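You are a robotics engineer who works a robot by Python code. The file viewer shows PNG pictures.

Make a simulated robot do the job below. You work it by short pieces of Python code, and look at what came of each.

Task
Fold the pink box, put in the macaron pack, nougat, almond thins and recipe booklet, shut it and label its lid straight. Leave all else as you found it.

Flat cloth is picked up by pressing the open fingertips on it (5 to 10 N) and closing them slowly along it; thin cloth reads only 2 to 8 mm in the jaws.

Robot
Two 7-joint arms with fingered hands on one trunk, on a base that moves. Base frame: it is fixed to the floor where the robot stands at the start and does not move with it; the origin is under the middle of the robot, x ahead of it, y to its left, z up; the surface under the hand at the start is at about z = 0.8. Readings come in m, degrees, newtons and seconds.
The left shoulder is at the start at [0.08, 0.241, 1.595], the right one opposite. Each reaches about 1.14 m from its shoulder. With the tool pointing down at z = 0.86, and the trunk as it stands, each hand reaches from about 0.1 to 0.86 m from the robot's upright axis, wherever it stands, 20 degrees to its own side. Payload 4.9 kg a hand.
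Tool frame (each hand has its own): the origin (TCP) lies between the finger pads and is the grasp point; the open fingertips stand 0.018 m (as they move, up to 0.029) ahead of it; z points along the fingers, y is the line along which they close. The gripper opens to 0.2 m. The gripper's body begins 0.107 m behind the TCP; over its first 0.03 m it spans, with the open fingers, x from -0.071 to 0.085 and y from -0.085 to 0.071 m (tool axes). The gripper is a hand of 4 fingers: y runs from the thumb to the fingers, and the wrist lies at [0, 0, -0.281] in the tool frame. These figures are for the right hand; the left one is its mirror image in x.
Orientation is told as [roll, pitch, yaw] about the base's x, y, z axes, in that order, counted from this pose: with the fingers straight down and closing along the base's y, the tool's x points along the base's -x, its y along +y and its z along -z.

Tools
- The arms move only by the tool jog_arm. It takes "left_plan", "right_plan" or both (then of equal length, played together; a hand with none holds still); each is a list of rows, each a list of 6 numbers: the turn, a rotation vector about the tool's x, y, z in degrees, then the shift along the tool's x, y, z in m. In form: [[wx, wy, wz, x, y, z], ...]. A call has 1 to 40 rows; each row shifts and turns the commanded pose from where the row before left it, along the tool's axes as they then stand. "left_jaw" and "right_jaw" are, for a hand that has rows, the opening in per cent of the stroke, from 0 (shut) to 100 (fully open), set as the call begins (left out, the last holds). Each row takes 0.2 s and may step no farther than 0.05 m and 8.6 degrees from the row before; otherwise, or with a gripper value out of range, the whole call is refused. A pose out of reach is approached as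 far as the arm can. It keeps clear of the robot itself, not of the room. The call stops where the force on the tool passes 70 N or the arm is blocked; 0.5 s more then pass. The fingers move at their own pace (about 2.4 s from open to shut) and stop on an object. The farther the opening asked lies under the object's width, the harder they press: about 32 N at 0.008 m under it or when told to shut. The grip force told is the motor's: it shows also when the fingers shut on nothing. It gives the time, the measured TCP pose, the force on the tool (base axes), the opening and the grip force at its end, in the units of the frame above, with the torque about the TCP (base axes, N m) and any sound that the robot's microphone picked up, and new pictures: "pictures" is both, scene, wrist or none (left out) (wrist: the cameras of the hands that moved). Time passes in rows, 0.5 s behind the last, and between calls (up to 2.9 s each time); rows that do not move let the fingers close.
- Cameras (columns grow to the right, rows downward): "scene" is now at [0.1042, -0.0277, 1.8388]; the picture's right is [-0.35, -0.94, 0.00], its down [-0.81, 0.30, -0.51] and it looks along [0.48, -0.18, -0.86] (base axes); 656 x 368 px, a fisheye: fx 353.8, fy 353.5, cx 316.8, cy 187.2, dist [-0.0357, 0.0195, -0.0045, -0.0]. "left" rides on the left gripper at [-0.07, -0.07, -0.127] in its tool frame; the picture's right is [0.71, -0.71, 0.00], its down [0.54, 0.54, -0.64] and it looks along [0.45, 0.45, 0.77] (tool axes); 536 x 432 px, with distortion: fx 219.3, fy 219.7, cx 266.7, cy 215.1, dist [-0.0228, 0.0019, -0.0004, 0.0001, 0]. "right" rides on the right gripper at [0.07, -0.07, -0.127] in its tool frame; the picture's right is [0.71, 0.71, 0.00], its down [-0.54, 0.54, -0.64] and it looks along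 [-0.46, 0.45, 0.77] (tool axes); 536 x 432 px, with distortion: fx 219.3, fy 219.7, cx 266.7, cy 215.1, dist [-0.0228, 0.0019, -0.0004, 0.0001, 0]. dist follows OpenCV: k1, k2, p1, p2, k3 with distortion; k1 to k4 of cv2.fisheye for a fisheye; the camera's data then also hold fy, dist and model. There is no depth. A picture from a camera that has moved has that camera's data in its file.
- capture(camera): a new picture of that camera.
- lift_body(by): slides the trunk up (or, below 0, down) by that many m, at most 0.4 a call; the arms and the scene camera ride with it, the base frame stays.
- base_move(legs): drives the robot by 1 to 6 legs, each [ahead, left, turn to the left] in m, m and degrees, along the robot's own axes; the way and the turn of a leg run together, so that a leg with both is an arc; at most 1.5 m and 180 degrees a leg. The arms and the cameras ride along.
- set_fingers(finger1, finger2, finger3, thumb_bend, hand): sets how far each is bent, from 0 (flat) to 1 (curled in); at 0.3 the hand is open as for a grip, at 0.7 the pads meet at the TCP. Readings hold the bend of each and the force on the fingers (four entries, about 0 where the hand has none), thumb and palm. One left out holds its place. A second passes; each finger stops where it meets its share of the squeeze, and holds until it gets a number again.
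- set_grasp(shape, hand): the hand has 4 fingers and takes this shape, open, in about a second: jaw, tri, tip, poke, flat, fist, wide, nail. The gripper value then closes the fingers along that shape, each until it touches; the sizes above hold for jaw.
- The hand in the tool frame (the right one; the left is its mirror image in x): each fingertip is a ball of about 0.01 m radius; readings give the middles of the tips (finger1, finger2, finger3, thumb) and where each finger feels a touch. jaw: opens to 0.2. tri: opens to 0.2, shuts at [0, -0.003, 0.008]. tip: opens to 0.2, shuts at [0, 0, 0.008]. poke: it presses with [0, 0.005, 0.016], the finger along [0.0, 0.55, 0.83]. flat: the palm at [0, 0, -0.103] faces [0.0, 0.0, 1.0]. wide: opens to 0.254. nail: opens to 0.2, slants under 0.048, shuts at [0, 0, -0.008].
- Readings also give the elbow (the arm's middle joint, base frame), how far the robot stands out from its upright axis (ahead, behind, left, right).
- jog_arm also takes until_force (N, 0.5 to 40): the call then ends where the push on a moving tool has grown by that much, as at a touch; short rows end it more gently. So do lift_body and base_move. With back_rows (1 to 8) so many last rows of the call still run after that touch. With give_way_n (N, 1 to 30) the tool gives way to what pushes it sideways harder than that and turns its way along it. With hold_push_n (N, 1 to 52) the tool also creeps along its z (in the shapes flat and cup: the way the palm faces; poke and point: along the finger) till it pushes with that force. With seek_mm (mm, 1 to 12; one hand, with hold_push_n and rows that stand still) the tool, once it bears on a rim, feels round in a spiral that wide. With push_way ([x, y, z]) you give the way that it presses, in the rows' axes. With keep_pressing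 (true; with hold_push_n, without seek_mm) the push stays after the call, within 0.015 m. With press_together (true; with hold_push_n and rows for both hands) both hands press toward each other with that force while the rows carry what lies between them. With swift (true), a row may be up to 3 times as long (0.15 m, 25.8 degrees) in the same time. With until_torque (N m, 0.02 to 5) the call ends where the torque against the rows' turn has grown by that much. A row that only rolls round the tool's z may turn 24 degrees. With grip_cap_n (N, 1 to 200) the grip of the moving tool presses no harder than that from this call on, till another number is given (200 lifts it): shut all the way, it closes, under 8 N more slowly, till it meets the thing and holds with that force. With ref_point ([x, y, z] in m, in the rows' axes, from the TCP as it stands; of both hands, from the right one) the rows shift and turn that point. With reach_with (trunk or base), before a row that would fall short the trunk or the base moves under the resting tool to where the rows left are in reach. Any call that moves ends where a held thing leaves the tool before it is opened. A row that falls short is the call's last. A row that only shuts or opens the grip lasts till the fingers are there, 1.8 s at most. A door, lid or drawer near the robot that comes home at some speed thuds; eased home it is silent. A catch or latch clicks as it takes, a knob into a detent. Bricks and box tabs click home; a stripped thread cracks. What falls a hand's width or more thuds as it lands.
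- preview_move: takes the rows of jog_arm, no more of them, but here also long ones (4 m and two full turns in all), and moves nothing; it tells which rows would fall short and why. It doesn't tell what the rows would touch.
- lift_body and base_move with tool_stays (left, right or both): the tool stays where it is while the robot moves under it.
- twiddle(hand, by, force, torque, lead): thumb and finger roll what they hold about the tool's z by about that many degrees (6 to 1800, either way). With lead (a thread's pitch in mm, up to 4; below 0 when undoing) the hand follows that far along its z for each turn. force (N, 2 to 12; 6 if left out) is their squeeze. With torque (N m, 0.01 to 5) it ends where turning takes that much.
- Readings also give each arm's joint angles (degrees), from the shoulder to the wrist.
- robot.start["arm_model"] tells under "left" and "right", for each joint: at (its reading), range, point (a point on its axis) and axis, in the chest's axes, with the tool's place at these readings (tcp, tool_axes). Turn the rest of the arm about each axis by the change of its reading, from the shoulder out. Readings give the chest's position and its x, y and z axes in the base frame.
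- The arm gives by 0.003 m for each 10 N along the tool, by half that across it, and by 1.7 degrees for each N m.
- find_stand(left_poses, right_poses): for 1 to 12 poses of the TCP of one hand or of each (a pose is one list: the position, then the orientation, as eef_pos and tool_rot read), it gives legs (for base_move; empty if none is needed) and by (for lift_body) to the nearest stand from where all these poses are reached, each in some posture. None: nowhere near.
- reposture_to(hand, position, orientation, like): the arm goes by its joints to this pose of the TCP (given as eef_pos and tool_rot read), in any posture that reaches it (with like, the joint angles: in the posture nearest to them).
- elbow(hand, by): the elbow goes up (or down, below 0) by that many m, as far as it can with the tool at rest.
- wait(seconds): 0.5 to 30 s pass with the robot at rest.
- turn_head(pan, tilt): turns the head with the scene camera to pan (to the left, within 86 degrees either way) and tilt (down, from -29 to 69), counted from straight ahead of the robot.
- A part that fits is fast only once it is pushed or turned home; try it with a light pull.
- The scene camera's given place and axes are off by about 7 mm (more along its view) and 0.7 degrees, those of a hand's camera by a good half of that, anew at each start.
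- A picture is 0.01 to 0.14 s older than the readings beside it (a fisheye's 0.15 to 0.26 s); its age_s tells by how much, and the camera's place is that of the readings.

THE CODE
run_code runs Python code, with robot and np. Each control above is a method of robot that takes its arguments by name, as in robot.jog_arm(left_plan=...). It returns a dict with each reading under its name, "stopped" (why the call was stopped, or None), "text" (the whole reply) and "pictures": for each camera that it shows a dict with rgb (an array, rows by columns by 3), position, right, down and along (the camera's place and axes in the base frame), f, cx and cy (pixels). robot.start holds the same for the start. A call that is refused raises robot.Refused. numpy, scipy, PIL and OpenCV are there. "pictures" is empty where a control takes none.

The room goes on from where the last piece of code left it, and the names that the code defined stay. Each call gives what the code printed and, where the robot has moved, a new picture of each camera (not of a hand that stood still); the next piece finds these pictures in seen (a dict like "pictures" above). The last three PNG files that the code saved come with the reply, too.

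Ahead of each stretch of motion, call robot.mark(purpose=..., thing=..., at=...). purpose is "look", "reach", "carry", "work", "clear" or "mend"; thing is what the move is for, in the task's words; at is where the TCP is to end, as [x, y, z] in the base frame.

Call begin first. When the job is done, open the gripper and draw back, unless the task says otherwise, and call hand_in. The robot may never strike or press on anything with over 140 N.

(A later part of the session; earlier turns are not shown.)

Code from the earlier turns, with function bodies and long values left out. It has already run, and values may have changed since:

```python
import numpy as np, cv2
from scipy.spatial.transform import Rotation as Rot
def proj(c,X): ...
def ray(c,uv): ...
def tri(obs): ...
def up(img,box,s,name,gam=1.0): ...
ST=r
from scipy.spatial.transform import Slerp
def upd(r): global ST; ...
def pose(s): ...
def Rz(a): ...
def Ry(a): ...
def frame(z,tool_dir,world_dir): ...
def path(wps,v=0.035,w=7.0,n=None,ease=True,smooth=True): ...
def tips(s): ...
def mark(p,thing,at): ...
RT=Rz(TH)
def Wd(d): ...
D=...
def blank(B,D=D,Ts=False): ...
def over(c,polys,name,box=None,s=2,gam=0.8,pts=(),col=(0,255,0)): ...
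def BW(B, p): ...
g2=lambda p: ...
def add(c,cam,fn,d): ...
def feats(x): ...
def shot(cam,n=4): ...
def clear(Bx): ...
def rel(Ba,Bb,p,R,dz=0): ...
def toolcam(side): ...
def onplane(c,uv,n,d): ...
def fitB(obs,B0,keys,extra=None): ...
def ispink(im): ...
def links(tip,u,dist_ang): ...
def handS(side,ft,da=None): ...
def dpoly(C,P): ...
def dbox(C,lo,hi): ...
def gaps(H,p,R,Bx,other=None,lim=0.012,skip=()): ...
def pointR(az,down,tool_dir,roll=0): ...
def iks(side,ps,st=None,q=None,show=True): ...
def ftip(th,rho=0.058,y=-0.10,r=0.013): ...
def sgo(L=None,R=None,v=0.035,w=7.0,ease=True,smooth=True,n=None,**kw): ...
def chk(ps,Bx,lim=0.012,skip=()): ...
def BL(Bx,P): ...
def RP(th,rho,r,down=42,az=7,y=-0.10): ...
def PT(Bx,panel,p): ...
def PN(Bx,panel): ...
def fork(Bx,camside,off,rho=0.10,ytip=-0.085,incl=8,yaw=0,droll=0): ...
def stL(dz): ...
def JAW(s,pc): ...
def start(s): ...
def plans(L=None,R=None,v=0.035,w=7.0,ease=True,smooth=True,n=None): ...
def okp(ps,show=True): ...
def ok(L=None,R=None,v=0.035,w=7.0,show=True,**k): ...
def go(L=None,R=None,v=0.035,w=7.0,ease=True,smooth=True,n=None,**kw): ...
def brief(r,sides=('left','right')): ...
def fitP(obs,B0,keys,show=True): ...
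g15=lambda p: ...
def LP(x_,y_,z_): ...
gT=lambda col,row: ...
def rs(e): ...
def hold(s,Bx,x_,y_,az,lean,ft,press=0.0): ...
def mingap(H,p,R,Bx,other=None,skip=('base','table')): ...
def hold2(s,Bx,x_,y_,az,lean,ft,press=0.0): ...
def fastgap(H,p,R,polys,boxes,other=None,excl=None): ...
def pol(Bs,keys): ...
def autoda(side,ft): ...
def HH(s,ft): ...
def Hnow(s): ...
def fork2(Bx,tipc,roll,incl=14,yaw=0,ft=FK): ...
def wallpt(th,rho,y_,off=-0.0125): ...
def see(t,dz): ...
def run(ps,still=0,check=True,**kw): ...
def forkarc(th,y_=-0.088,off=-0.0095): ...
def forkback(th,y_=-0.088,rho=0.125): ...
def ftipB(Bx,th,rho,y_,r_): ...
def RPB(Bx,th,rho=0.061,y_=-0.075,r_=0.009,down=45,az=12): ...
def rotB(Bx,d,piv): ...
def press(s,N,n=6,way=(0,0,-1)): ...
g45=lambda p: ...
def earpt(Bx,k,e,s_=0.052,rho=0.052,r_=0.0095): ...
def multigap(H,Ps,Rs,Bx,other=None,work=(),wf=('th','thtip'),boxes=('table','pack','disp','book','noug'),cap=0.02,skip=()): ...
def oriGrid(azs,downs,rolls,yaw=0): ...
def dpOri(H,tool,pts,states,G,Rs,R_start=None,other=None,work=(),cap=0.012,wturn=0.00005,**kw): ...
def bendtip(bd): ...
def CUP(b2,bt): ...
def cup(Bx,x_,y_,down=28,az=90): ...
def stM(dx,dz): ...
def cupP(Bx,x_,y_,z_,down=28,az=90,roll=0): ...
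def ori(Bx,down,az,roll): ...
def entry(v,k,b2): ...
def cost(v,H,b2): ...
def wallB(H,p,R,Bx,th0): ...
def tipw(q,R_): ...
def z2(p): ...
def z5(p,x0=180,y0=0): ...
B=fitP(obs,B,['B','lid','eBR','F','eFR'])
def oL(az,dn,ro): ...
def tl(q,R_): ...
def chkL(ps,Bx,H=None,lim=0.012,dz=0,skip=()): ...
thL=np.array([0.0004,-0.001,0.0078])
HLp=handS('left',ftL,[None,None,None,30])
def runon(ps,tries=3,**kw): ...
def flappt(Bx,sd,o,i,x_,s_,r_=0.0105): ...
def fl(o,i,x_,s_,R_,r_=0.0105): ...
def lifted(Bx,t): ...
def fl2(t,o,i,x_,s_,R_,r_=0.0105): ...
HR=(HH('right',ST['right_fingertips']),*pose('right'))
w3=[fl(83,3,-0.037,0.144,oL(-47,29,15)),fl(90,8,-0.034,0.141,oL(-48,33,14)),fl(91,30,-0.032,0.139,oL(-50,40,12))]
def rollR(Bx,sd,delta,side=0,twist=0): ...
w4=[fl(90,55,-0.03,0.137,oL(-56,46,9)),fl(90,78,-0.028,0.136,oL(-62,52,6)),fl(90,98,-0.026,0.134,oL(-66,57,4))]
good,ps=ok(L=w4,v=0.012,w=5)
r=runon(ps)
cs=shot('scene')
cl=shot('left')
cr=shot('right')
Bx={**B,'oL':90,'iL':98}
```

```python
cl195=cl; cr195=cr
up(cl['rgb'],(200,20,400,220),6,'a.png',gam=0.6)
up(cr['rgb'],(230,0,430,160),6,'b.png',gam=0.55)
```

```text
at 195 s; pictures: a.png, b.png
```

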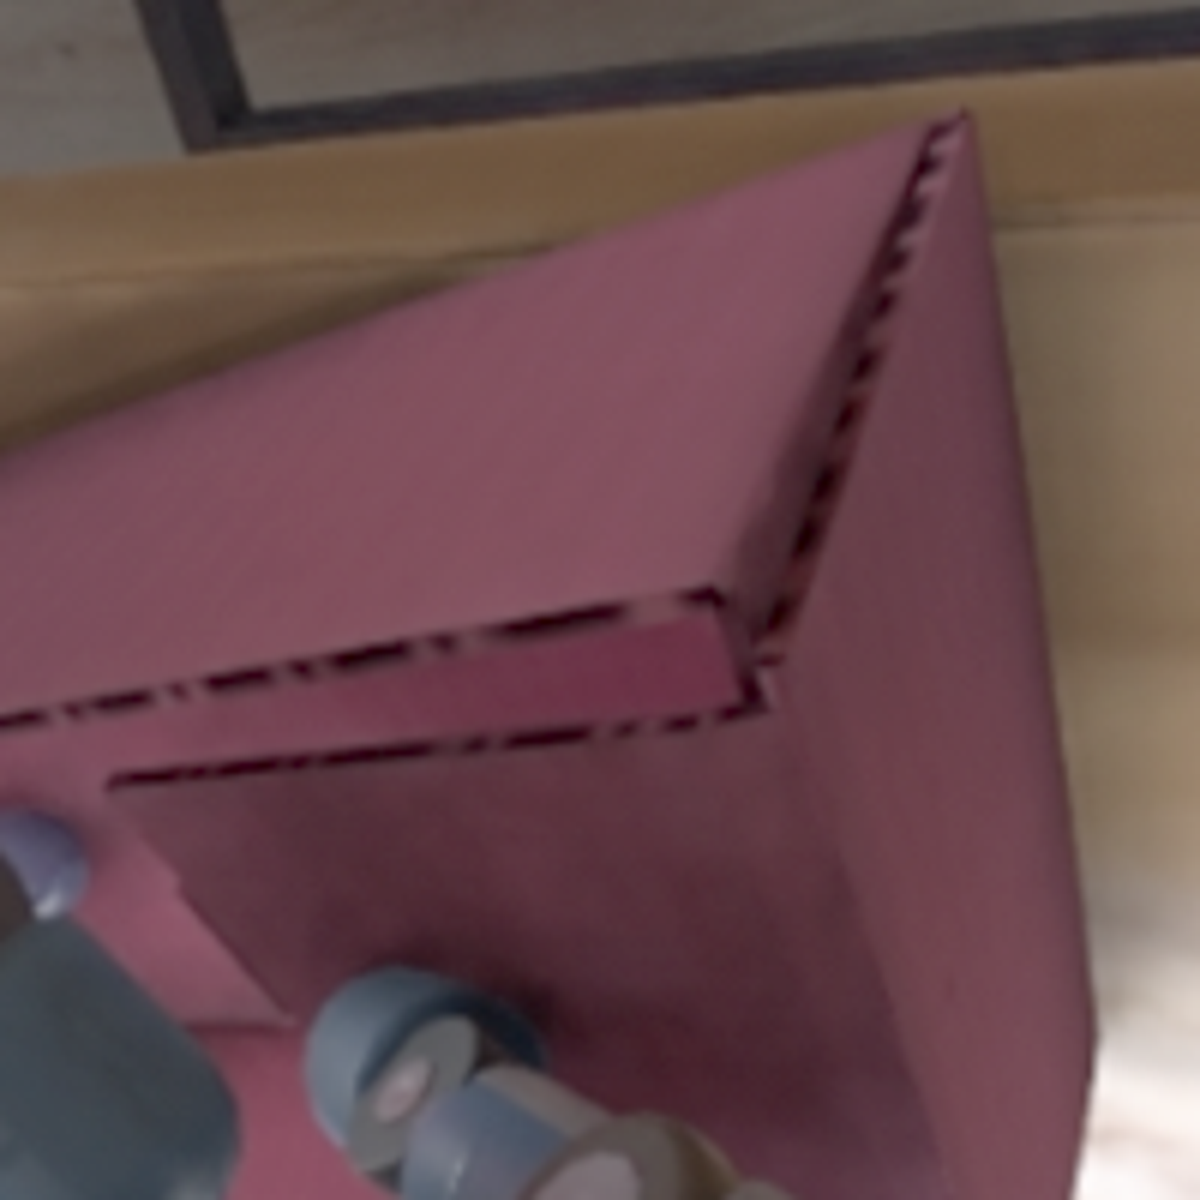

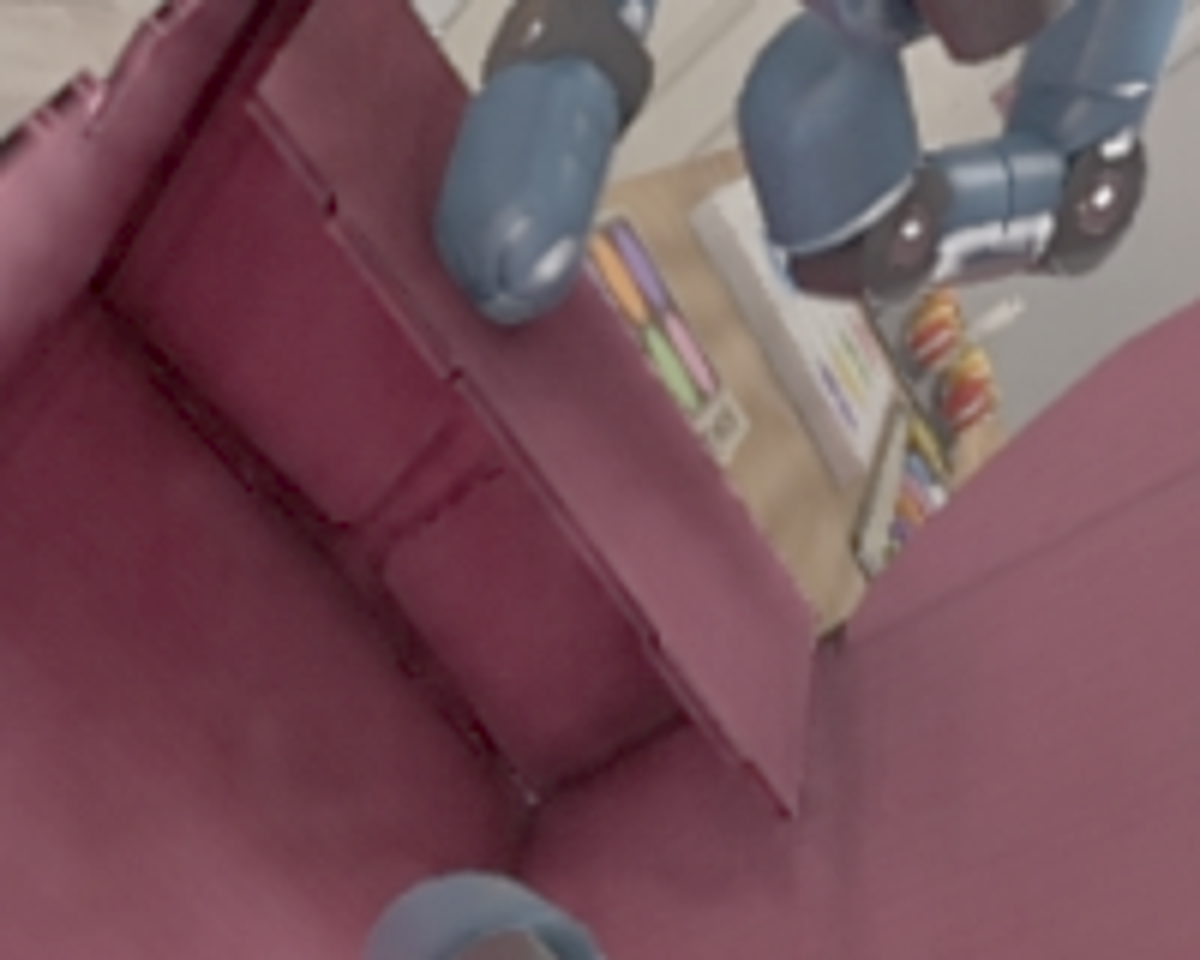

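```python
def zz(p,x0,y0,s): return (np.array(p,float)+0.5)/s-0.5+[x0,y0]
def onplane(c,uv,Bx,axis,val):
    o=BL(Bx,np.array(c['position'])); v=BL(Bx,np.array(c['position'])+ray(c,uv)[0])-o; return o+v*(val-o[axis])/v[axis]
X,res=tri([(cl,zz((108,785),200,20,6)),(cr,zz((252,100),230,0,6))]); print('inner tip front',BL(B,X).round(4),res)
for n_,p_,xv in (('h2',(768,710),-0.0723),('h2',(768,710),-0.074),('h1',(778,660),-0.081),('root',(962,112),-0.081),('tip',(108,785),-0.0723),('Ftop',(718,595),-0.0865),('Froot',(940,120),-0.082)):
    print(n_,onplane(cl,zz(p_,200,20,6),B,0,xv).round(4))
print('back tip',onplane(cr,zz((792,818),230,0,6),B,0,0.0723).round(4),'h2 back',onplane(cr,zz((812,615),230,0,6),B,0,0.0723).round(4))
print('root back',onplane(cl,zz((1098,1040),200,20,6),B,2,0.0).round(4))
print(BL(B,np.array(cl['position'])),BL(B,np.array(cr['position'])))
```

```text
inner tip front [-0.0724  0.0438  0.0731] [1.808189358510917e-05, 1.8081893585035768e-05]
h2 [-0.0723  0.1217  0.0746]
h2 [-0.074   0.1227  0.0765]
h1 [-0.081   0.1261  0.0795]
root [-0.081   0.126   0.0076]
tip [-0.0723  0.0437  0.073 ]
Ftop [-0.0865  0.1231  0.0785]
Froot [-0.082   0.1247  0.0101]
back tip [0.0723 0.0365 0.0765] h2 back [0.0723 0.1054 0.0825]
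root back [0.0789 0.1236 0.    ]
[-0.1428  0.1616  0.1548] [-0.0706 -0.1976  0.1477]
at 195 s; pictures: none, as the robot has not moved
```

```python
p,R=pose('left')
def toolplane(c,uv,p,R,axis,val):
    o=R.T@(np.array(c['position'])-p); v=R.T@ray(c,uv)[0]; return o+v*(val-o[axis])/v[axis]
for n_,uv in (('f1 distal',(378,328)),('f1 middle',(165,275))):
    for yv in (-0.009,-0.012): print(n_,toolplane(cl,z2(uv),p,R,1,yv).round(4))
print('tip proj',proj(cl,p+R@np.array(ST['left_fingertips'][0]))*2)
for n_,uv in (('f3 distal',(905,230)),('f3 middle',(1100,200))):
    for yv in (0.009,0.012): print(n_,toolplane(cr,zz(uv,230,0,6),p,R,1,yv).round(4))
for n_,c_,r_ in zip(*HLp):
    if n_[:2] in('f1',): print(n_,c_.round(3),r_)
```

```text
f1 distal [-0.0617 -0.009  -0.0281]
f1 distal [-0.062  -0.012  -0.0328]
f1 middle [-0.0947 -0.009  -0.0539]
f1 middle [-0.0935 -0.012  -0.0573]
tip proj [437.0961 439.4808]
f3 distal [ 0.0571  0.009  -0.0345]
f3 distal [ 0.0546  0.012  -0.0331]
f3 middle [ 0.0916  0.009  -0.0623]
f3 middle [ 0.0886  0.012  -0.0604]
f1 [-0.059  0.    -0.11 ] 0.0135
f1 [-0.067  0.    -0.1  ] 0.0135
f1 [-0.074  0.    -0.09 ] 0.0135
f1 [-0.082  0.    -0.081] 0.0135
f1 [-0.089  0.    -0.071] 0.0135
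f1 [-0.097  0.    -0.061] 0.012
f1 [-0.088  0.    -0.056] 0.012
f1 [-0.079  0.    -0.05 ] 0.012
f1 [-0.07   0.    -0.045] 0.012
f1 [-0.061  0.    -0.04 ] 0.012
f1 [-0.052  0.    -0.04 ] 0.012
f1 [-0.043  0.    -0.04 ] 0.012
f1tip [-0.034  0.    -0.04 ] 0.012
at 195 s; pictures: none, as the robot has not moved
```

```python
def PINCH(side,rt,r2):
    s=-1 if side=='left' else 1
    return [[s*0.0344,0.0003,-0.0401],[0,r2,0.008],[-s*0.0335,0,-0.0391],[0,-rt,0.008]]
def HPn(side,ft): return handS(side,ft,[108,None,108,None])
ftP=PINCH('left',0.021,0.041); HP_=HPn('left',ftP); f2P=np.array(ftP[1]); thP=np.array(ftP[3])
XC=-0.018
def f2at(y_,z_,dl,side=0,x_=XC): R_=rollR(B,'L',dl,side); return (BW(B,[x_,y_,z_])-R_@f2P,R_)
def that(y_,z_,dl,side=0,x_=XC): R_=rollR(B,'L',dl,side); return (BW(B,[x_,y_,z_])-R_@thP,R_)
pre_=f2at(0.212,0.104,42,10)
roll=[f2at(0.19,0.108,42,10),f2at(0.163,0.119,43,9),f2at(0.133,0.121,45,8),f2at(0.106,0.113,47,6),that(0.1365,0.060,52,5),that(0.136,0.060,66,3),that(0.136,0.059,85,0)]
sts=[(47,48),(57,55),(68,62),(80,70),(90,88),(90,106),(90,125)]
for (p,R),(o_,i_) in zip([pre_]+roll,[(47,48)]+sts): print(BL(B,p).round(3),gaps(HP_,p,R,{**B,'oL':o_,'iL':i_},HR,lim=0.012))
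Rn=pose('left')[1]; sl=Slerp([0,1],Rot.from_matrix([Rn,pre_[1]]))
rel=[tl([-0.026,0.078,0.122],sl(0.15).as_matrix()),tl([-0.024,0.12,0.142],sl(0.4).as_matrix()),tl([-0.02,0.18,0.128],sl(0.75).as_matrix()),pre_]
good,ps=ok(L=rel,v=0.022,w=6)
good2,ps2=ok(L=rel+roll,v=0.02,w=6)
q=iks('left',path([pose('left')]+rel+roll,0.02,5))
print(gaps(HLp,*pre_,{**B,'oL':47,'iL':48},HR,lim=0.03))
```

```text
[-0.014  0.245  0.079] {}
[-0.014  0.223  0.083] {'iL:f2': 9, 'iL:f2tip': 5}
[-0.014  0.197  0.095] {'iL:f2': 9, 'iL:f2tip': 4}
[-0.015  0.168  0.098] {'iL:f2': 9, 'iL:f2tip': 3}
[-0.016  0.141  0.091] {'oL:thtip': 4, 'tL:thtip': 4, 'iL:f2': 9, 'iL:f2tip': 1, 'iL:thtip': 9, 'wL:f3': 9}
[-0.02   0.125  0.079] {'eFL:th': 9, 'eFL:thtip': 2, 'oL:th': 9, 'oL:thtip': 2, 'tL:thtip': 9, 'iL:f2': 9, 'iL:f2tip': 2}
[-0.019  0.12   0.076] {'eFL:th': 9, 'eFL:thtip': 2, 'oL:th': 9, 'oL:thtip': 2, 'tL:th': 9, 'tL:thtip': 8, 'iL:f2': 9, 'iL:f2tip': 1, 'wL:f3': 9}
[-0.018  0.116  0.069] {'lid:f3': 7, 'eFL:th': 7, 'eFL:thtip': 2, 'eBL:f3': 9, 'oL:f3': 9, 'oL:th': 7, 'oL:thtip': 2, 'tL:f1': 9, 'tL:f3': 8, 'tL:th': 8, 'tL:thtip': 9, 'iL:f1': 9, 'iL:f2': 6, 'iL:f2tip': -3, 'iL:f3': 8, 'wL:f3': 6}
{'left': 13} ['every row is in reach']
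{'left': 26} ['every row is in reach']
left ik [  39.   25.  -70.  111.   29. -113.  -32.] err 0.0001
{}
at 195 s; pictures: scene
```

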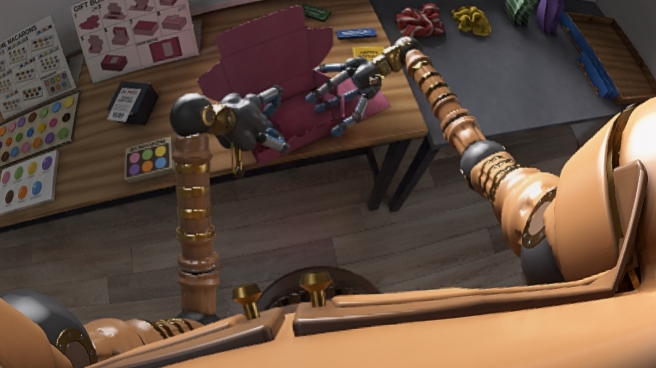

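```python
mark('reach','left side wall of the pink box',pre_[0])
r=runon(ps)
r=upd(robot.set_fingers(finger2=0.575,thumb_bend=0.653,hand='left')); print(ST['left_fingertips'])
r=upd(robot.wait(seconds=0.8)); brief(r); print(ST['left_fingertips'],ST['left_bend']); print(BL(B,tips('left')).round(4))
cs=shot('scene'); cl=shot('left'); cr=shot('right'); Bx={**B,'oL':47,'iL':48}
over(cs,blank(Bx),'a.png',box=(130,0,390,200),s=4.6,gam=0.6)
over(cl,blank(Bx),'b.png',s=2,gam=0.6)
over(cr,blank(Bx),'c.png',s=2,gam=0.6)
```

```text
err left [-0.8 -0.4 -2.7] 0.4
t 198.5 stopped: None
  left [0.0169 0.0619 0.0806] F(table) [ 0.4 -0.5  0.7] w 0.0 ff [0.1, 0.0, 0.0, 0.0, 0.0, 0.1] q [19, -6, 3, 119, 51, -103, -85]
    right_touch : [None, [0.0013, 0.0854, 0.0103], [-0.054, 0.0012, -0.043], [0.0011, -0.0845, -0.0196]]
[[-0.0344, 0.0003, -0.0401], [0.0006, 0.0164, -0.0286], [0.0335, 0.0001, -0.0391], [-0.0011, -0.031, 0.0132]]
t 200.6 stopped: None
  left [0.0159 0.0619 0.0812] F(table) [-0.1  0.1  0. ] w 0.0453 ff [0.0, 0.0, 0.1, 0.0, 0.0, 0.0] q [19, -6, 3, 119, 51, -103, -85]
  right [ 0.1206 -0.2649  0.0404] F(table) [ 1.4  0.1 21.7] w 0.0923 ff [0.2, 3.2, 21.1, 0.0, 1.5, 0.0] q [44, 33, -57, 61, 97, -96, -12]
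    right_touch : [None, [0.0002, 0.0853, 0.0099], [-0.0553, 0.0017, -0.044], [0.0011, -0.0838, -0.02]]
[[-0.0344, 0.0003, -0.0401], [-0.0003, 0.0206, -0.0158], [0.0335, 0.0001, -0.0391], [0.0002, -0.0192, 0.0063]] [0.75, 0.73, 0.75, 0.66]
[[-0.0542  0.2749  0.0978]
 [-0.0203  0.2434  0.1026]
 [ 0.0127  0.2746  0.1089]
 [-0.0121  0.2536  0.059 ]]
at 201 s; pictures: scene, left, a.png, b.png, c.png
```

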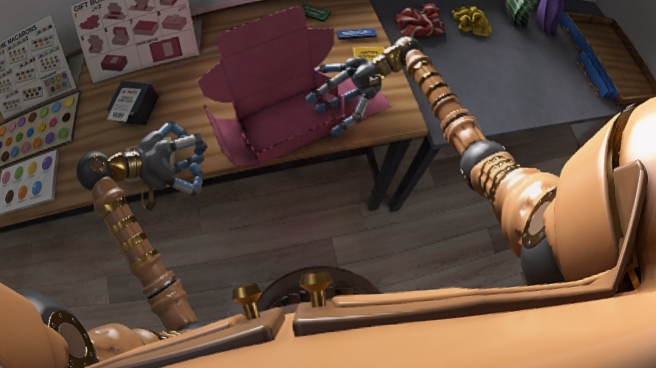

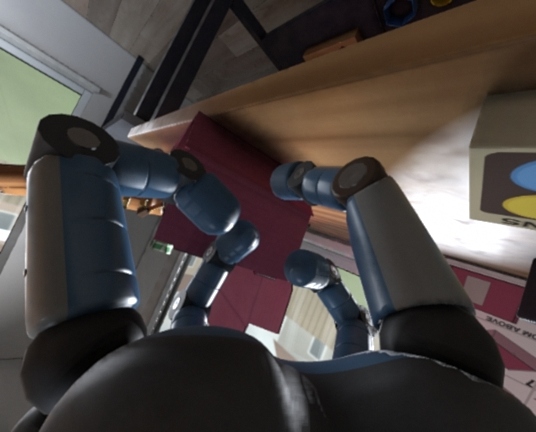

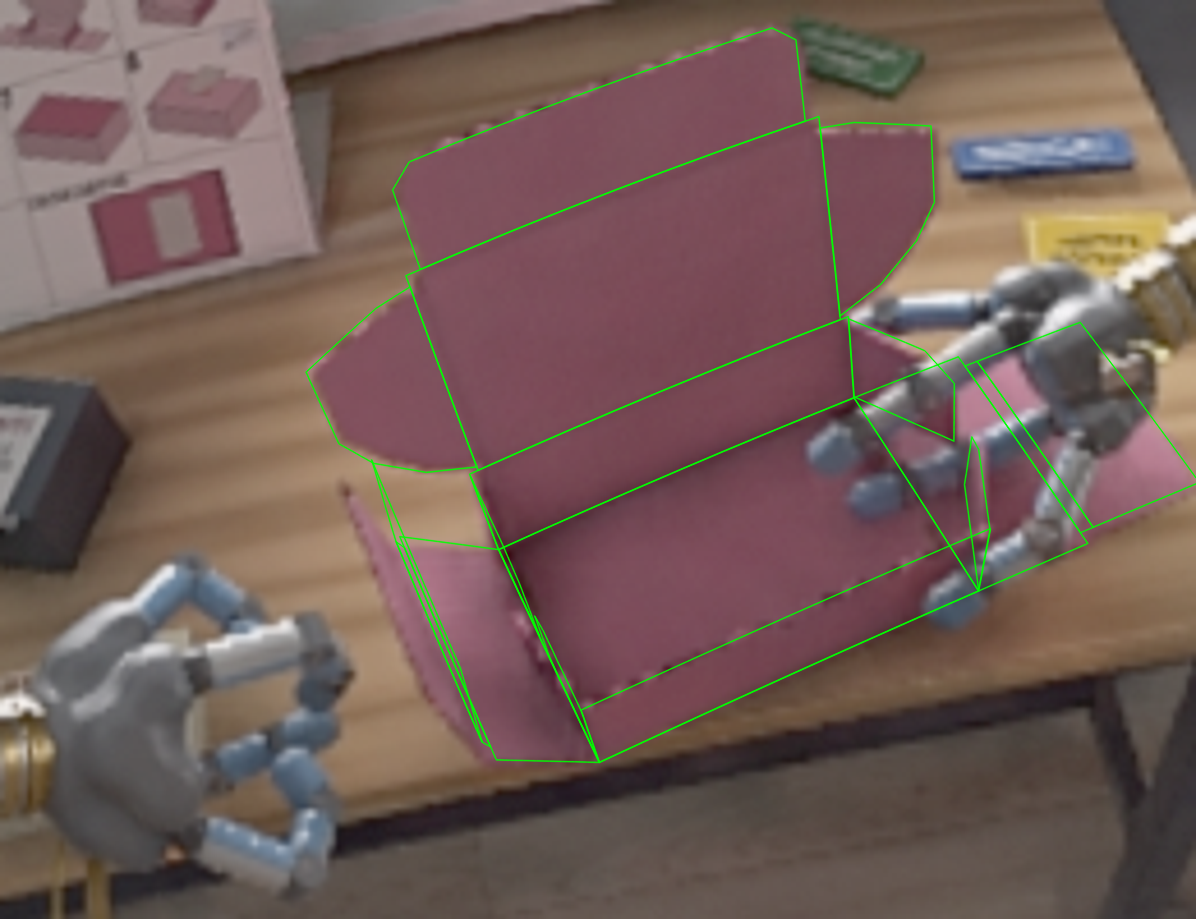

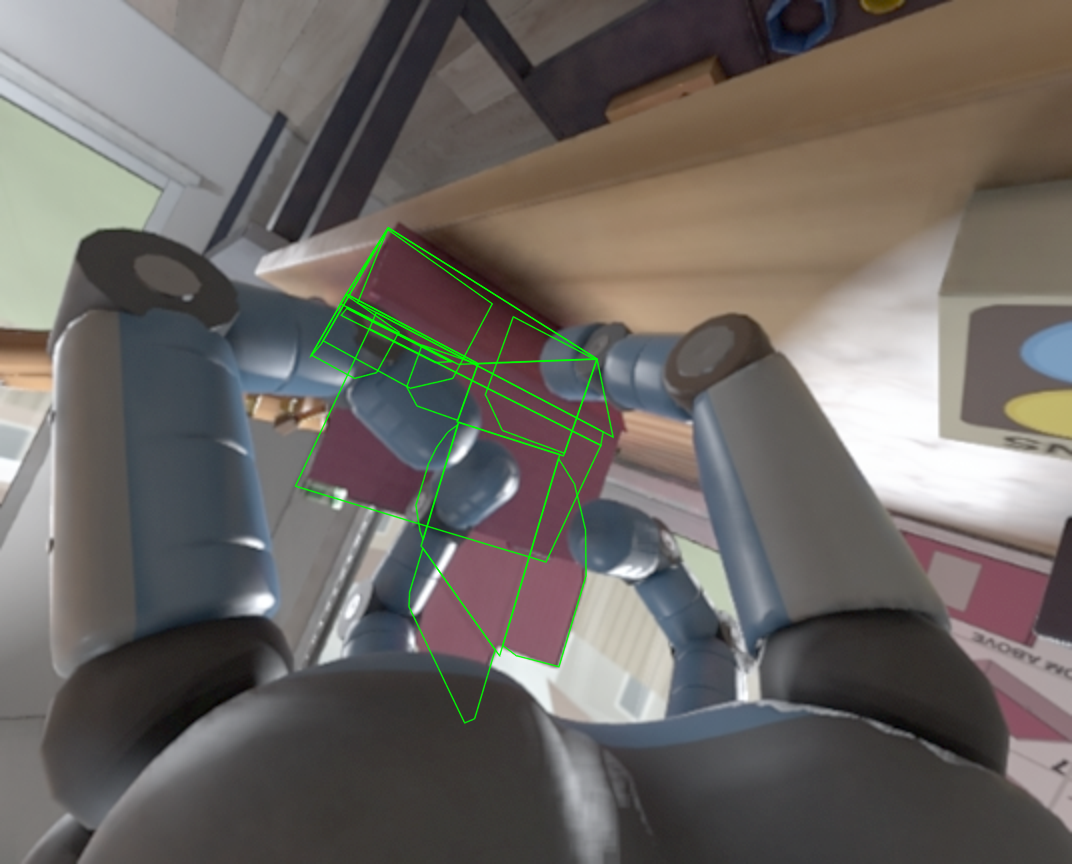

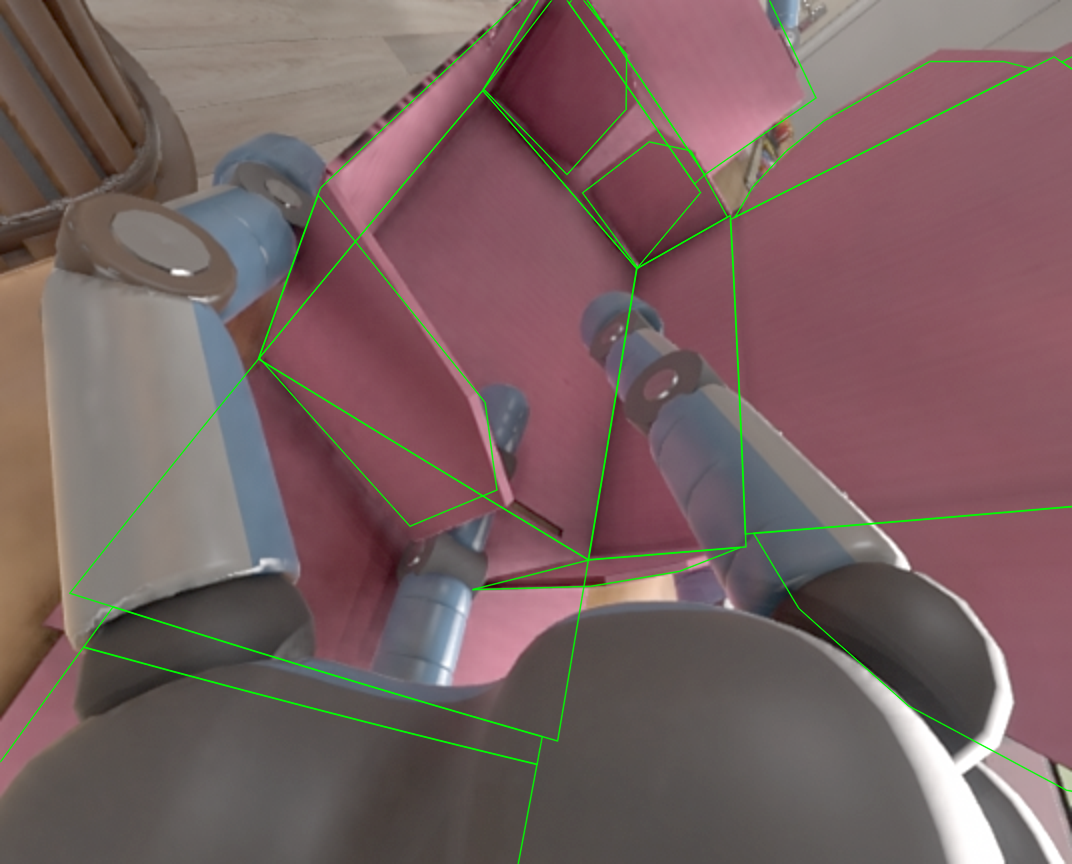

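```python
r=upd(robot.wait(seconds=1.2)); print(ST['left_fingertips'],ST['left_bend'])
```

```text
[[-0.0344, 0.0003, -0.0401], [-0.0001, 0.0343, 0.0021], [0.0335, 0.0001, -0.0391], [0.0002, -0.0192, 0.0063]] [0.75, 0.62, 0.75, 0.66]
at 202 s; pictures: scene
```

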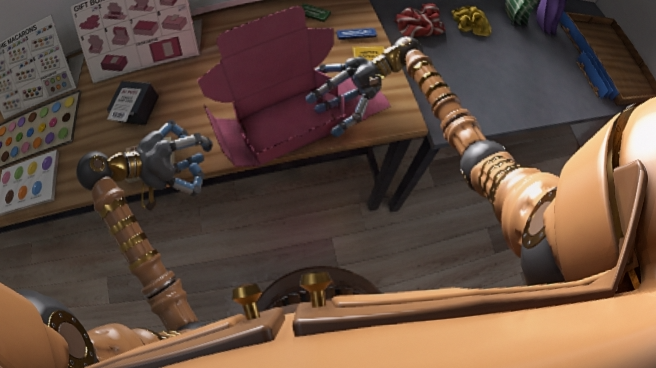

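```python
thP=np.array([0.0002,-0.0192,0.0063]); f2P=np.array([0,0.040,0.007])
roll=[f2at(0.205,0.103,42,10),f2at(0.165,0.117,43,9),f2at(0.133,0.121,45,8),f2at(0.106,0.113,48,6),that(0.1365,0.061,55,5)]
good,ps=ok(L=roll,v=0.014,w=5)
mark('work','left inner wall of the pink box',roll[-1][0])
r=runon(ps); print(ST['left_fingertips']); print(BL(B,tips('left')).round(4)); brief(r,('right',))
cs=shot('scene'); cl=shot('left'); cr=shot('right'); Bx={**B,'oL':90,'iL':88}
over(cs,blank(Bx),'a.png',box=(130,0,390,200),s=4.6,gam=0.6)
over(cl,blank(Bx),'b.png',s=2,gam=0.6)
over(cr,blank(Bx),'c.png',s=2,gam=0.6)
```

```text
{'left': 11} ['every row is in reach']
  err left [1.7 1.3 3.1] 0.3
t 204.5 stopped: None
  left [ 0.0442 -0.055   0.0842] F(table) [-0.6 -0.2  1.4] w 0.0453 ff [0.0, 2.1, 0.0, 0.0, 0.0, 0.0] q [8, -1, -9, 120, 32, -102, -64]
    left_touch : [None, [-0.0041, 0.0394, 0.0194], None, None]
    right_touch : [None, [0.0012, 0.0849, 0.0099], [-0.0552, 0.0009, -0.0439], [0.0015, -0.084, -0.0203]]
[[-0.0344, 0.0003, -0.0401], [0.0014, 0.0408, 0.0079], [0.0335, 0.0001, -0.0391], [0.0002, -0.0192, 0.0063]]
[[-0.0549  0.1478  0.11  ]
 [-0.0177  0.0872  0.0971]
 [ 0.0128  0.1475  0.1153]
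 [-0.016   0.1374  0.0642]]
t 204.5 stopped: None
  right [ 0.1206 -0.2649  0.0403] F(table) [ 1.5  0.2 21.6] w 0.0923 ff [0.1, 3.4, 21.5, 0.0, 1.2, 0.0] q [44, 33, -57, 61, 97, -96, -12]
    left_touch : [None, [-0.0041, 0.0394, 0.0194], None, None]
    right_touch : [None, [0.0012, 0.0849, 0.0099], [-0.0552, 0.0009, -0.0439], [0.0015, -0.084, -0.0203]]
at 205 s; pictures: scene, left, a.png, b.png, c.png
```

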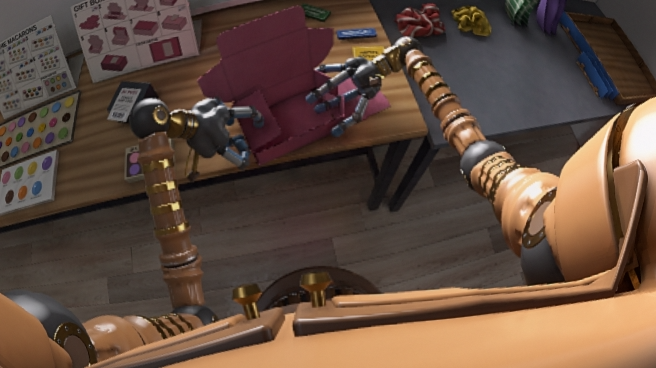

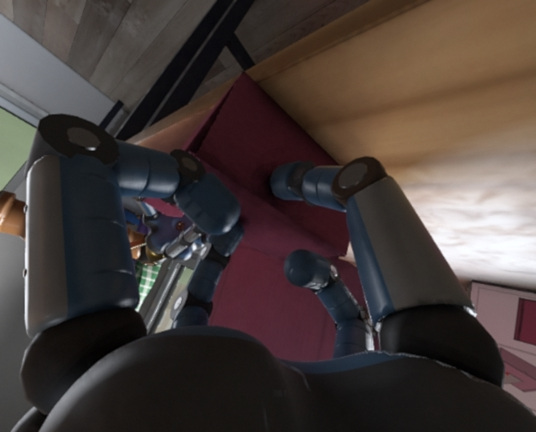

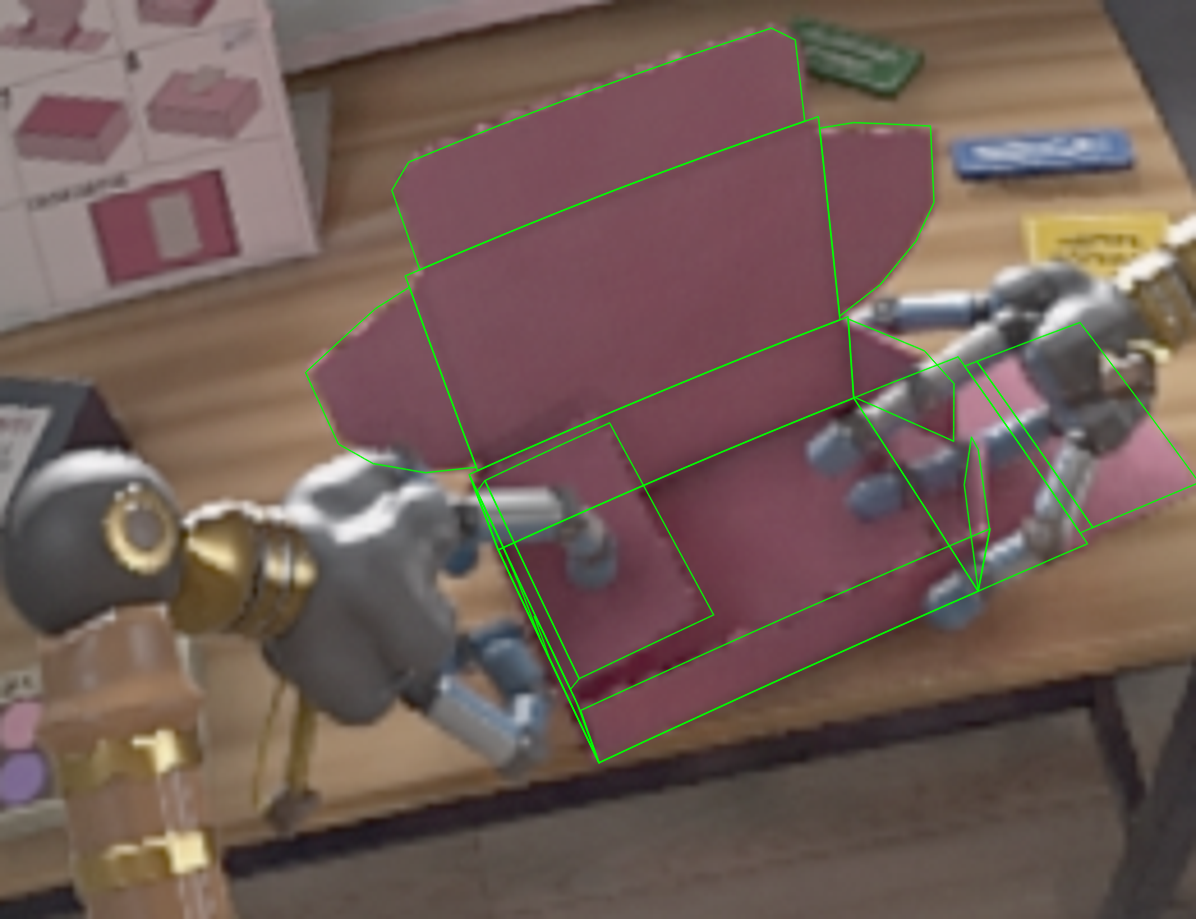

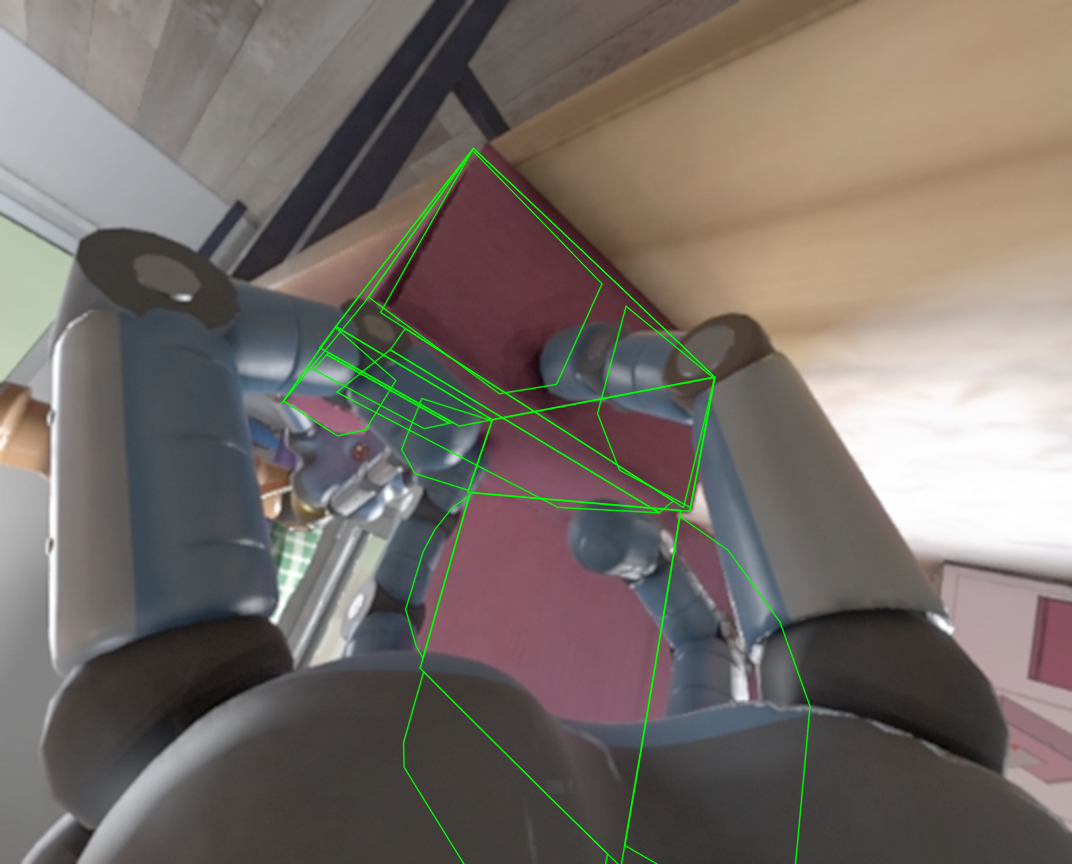

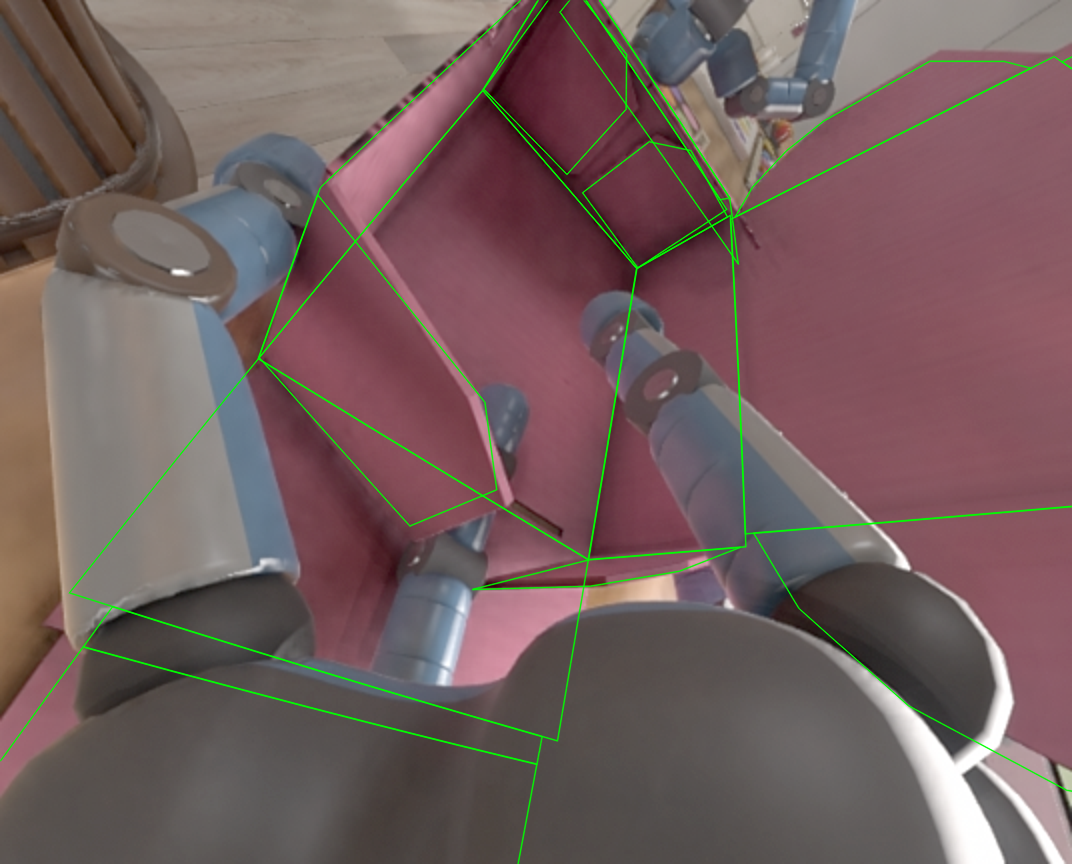

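```python
roll2=[that(0.1355,0.060,68,3),that(0.1355,0.058,85,0)]
good,ps=ok(L=roll2,v=0.008,w=4)
mark('work','left inner wall of the pink box',roll2[-1][0])
r=runon(ps); print(ST['left_fingertips']); print(BL(B,tips('left')).round(4)); brief(r,('right',))
cs=shot('scene'); cl=shot('left'); cr=shot('right'); Bx={**B,'oL':90,'iL':125}
over(cs,blank(Bx),'a.png',box=(130,0,390,200),s=4.6,gam=0.6)
over(cl,blank(Bx),'b.png',s=2,gam=0.6)
over(cr,blank(Bx),'c.png',s=2,gam=0.6)
```

```text
{'left': 10} ['every row is in reach']
  err left [-1.4  1.7 -3.2] 0.3
t 207.2 stopped: None
  left [ 0.0443 -0.0615  0.0667] F(table) [0.  4.2 0.5] w 0.0387 ff [0.0, 2.8, 0.0, 0.0, 5.8, 0.0] q [36, 20, -64, 112, 24, -115, -37]
    left_touch : [None, [0.006, 0.0443, 0.0207], None, [0.0001, -0.0051, 0.0002]]
    right_touch : [None, [0.0009, 0.084, 0.0093], [-0.0556, -0.0003, -0.0447], [0.0009, -0.0832, -0.0204]]
[[-0.0344, 0.0003, -0.0401], [0.0099, 0.0464, 0.0097], [0.0335, 0.0001, -0.0391], [0.0001, -0.0136, 0.0005]]
[[-0.0533  0.1222  0.1028]
 [-0.0093  0.0718  0.0571]
 [ 0.0146  0.1222  0.1015]
 [-0.019   0.1324  0.061 ]]
t 207.2 stopped: None
  right [ 0.1208 -0.2651  0.0404] F(table) [ 1.1 -0.5 23.4] w 0.0919 ff [0.1, 2.8, 21.2, 0.0, 1.4, 0.0] q [44, 33, -57, 61, 97, -96, -12]
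    left_touch : [None, [0.006, 0.0443, 0.0207], None, [0.0001, -0.0051, 0.0002]]
    right_touch : [None, [0.0009, 0.084, 0.0093], [-0.0556, -0.0003, -0.0447], [0.0009, -0.0832, -0.0204]]
at 207 s; pictures: scene, left, a.png, b.png, c.png
```

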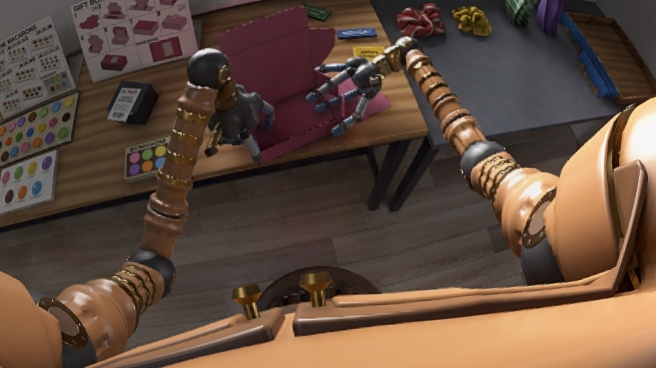

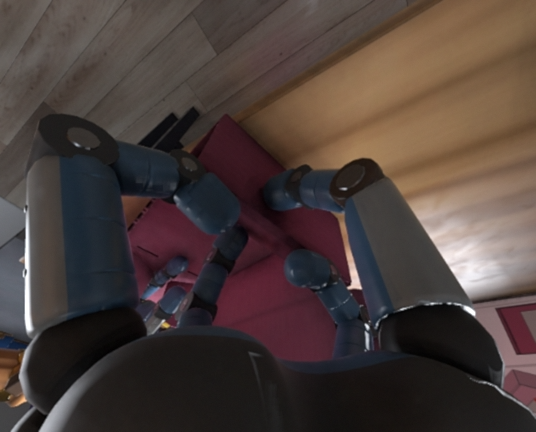

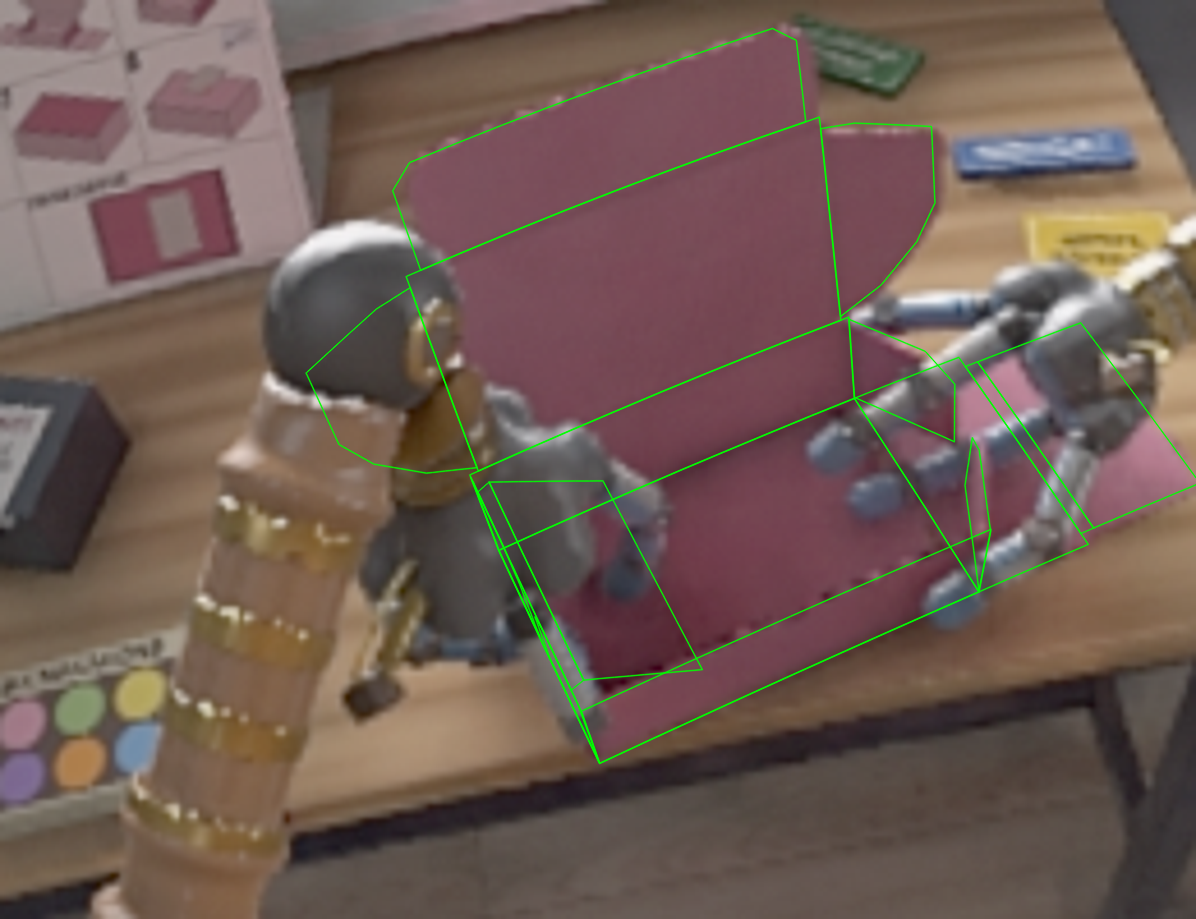

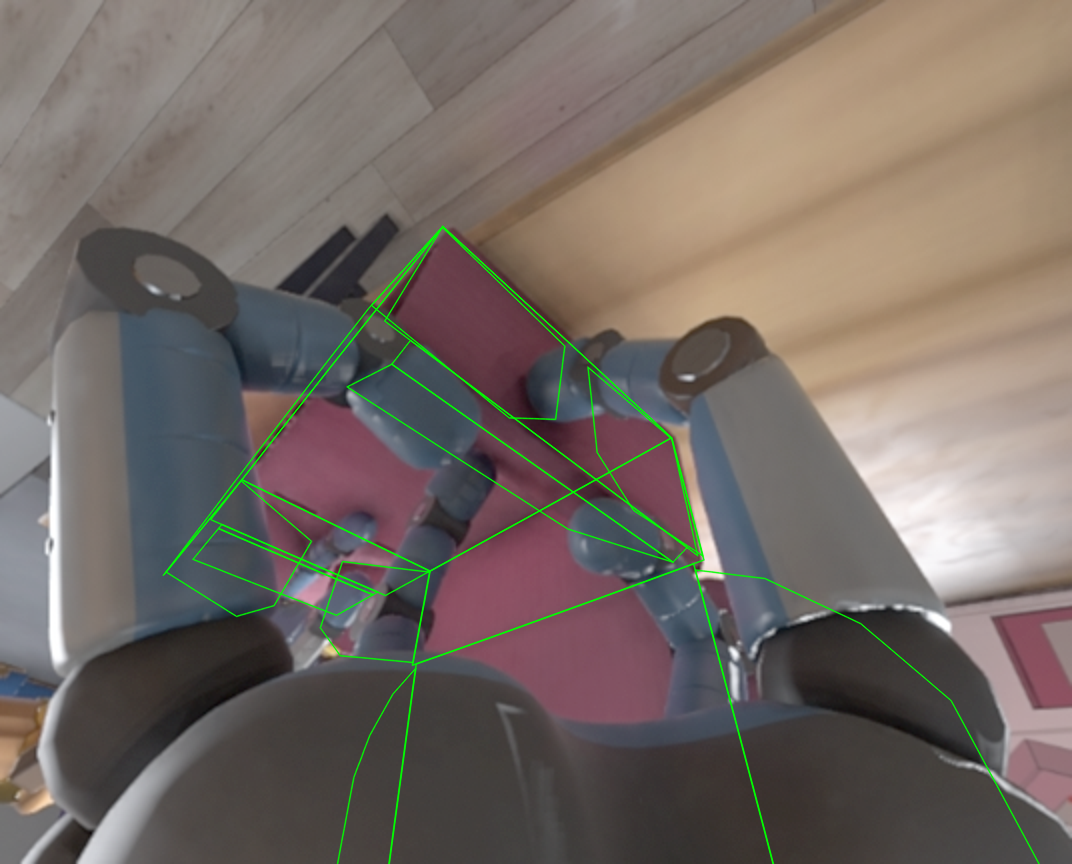

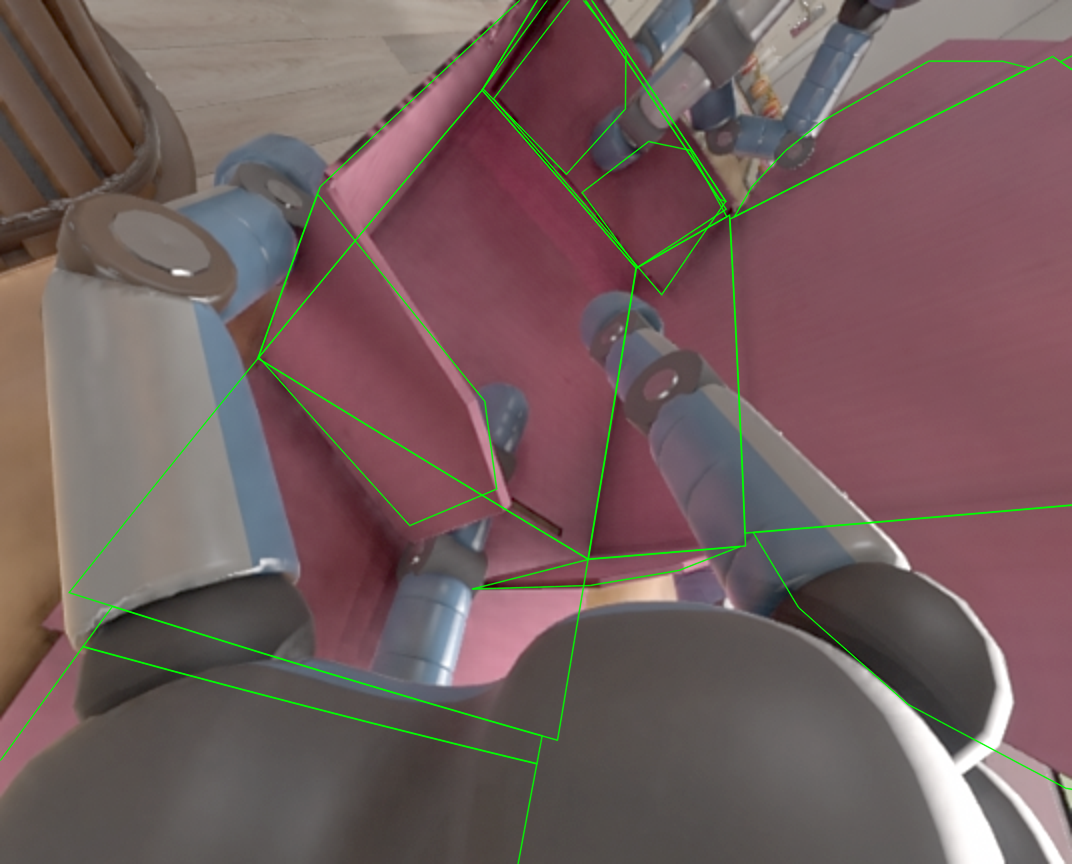

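```python
r=upd(robot.set_fingers(finger2=0.72,thumb_bend=0.66,hand='left')); brief(r); print(ST['left_fingertips'],ST['left_finger_force']); print(BL(B,tips('left')).round(4))
cs=shot('scene'); cl=shot('left'); cr=shot('right'); Bx={**B,'oL':90,'iL':170}
over(cl,blank(Bx),'b.png',s=2,gam=0.6)
up(cr['rgb'],(200,0,430,180),5,'c.png',gam=0.55)
```

```text
t 208.2 stopped: None
  left [ 0.0447 -0.0621  0.0693] F(table) [1.1 2.9 3.3] w 0.043 ff [0.0, 2.9, 0.0, 0.1, 3.5, 0.0] q [36, 20, -64, 112, 24, -116, -37]
  right [ 0.1206 -0.265   0.0402] F(table) [ 1.4 -0.3 21.9] w 0.0919 ff [0.0, 3.1, 21.6, 0.0, 1.2, 0.0] q [44, 33, -57, 61, 97, -96, -12]
    left_touch : [None, [-0.0003, 0.037, 0.0205], None, [0.0004, -0.0071, 0.0058]]
    right_touch : [None, [0.0016, 0.0837, 0.0111], [-0.0553, -0.0004, -0.044], [0.0006, -0.0821, -0.0199]]
[[-0.0344, 0.0003, -0.0401], [0.0023, 0.0409, 0.0127], [0.0335, 0.0001, -0.0391], [0.0006, -0.0151, 0.0054]] 3.3
[[-0.0531  0.1215  0.1054]
 [-0.0166  0.0764  0.0563]
 [ 0.0148  0.1217  0.1041]
 [-0.0183  0.1328  0.0586]]
at 208 s; pictures: scene, left, b.png, c.png
```

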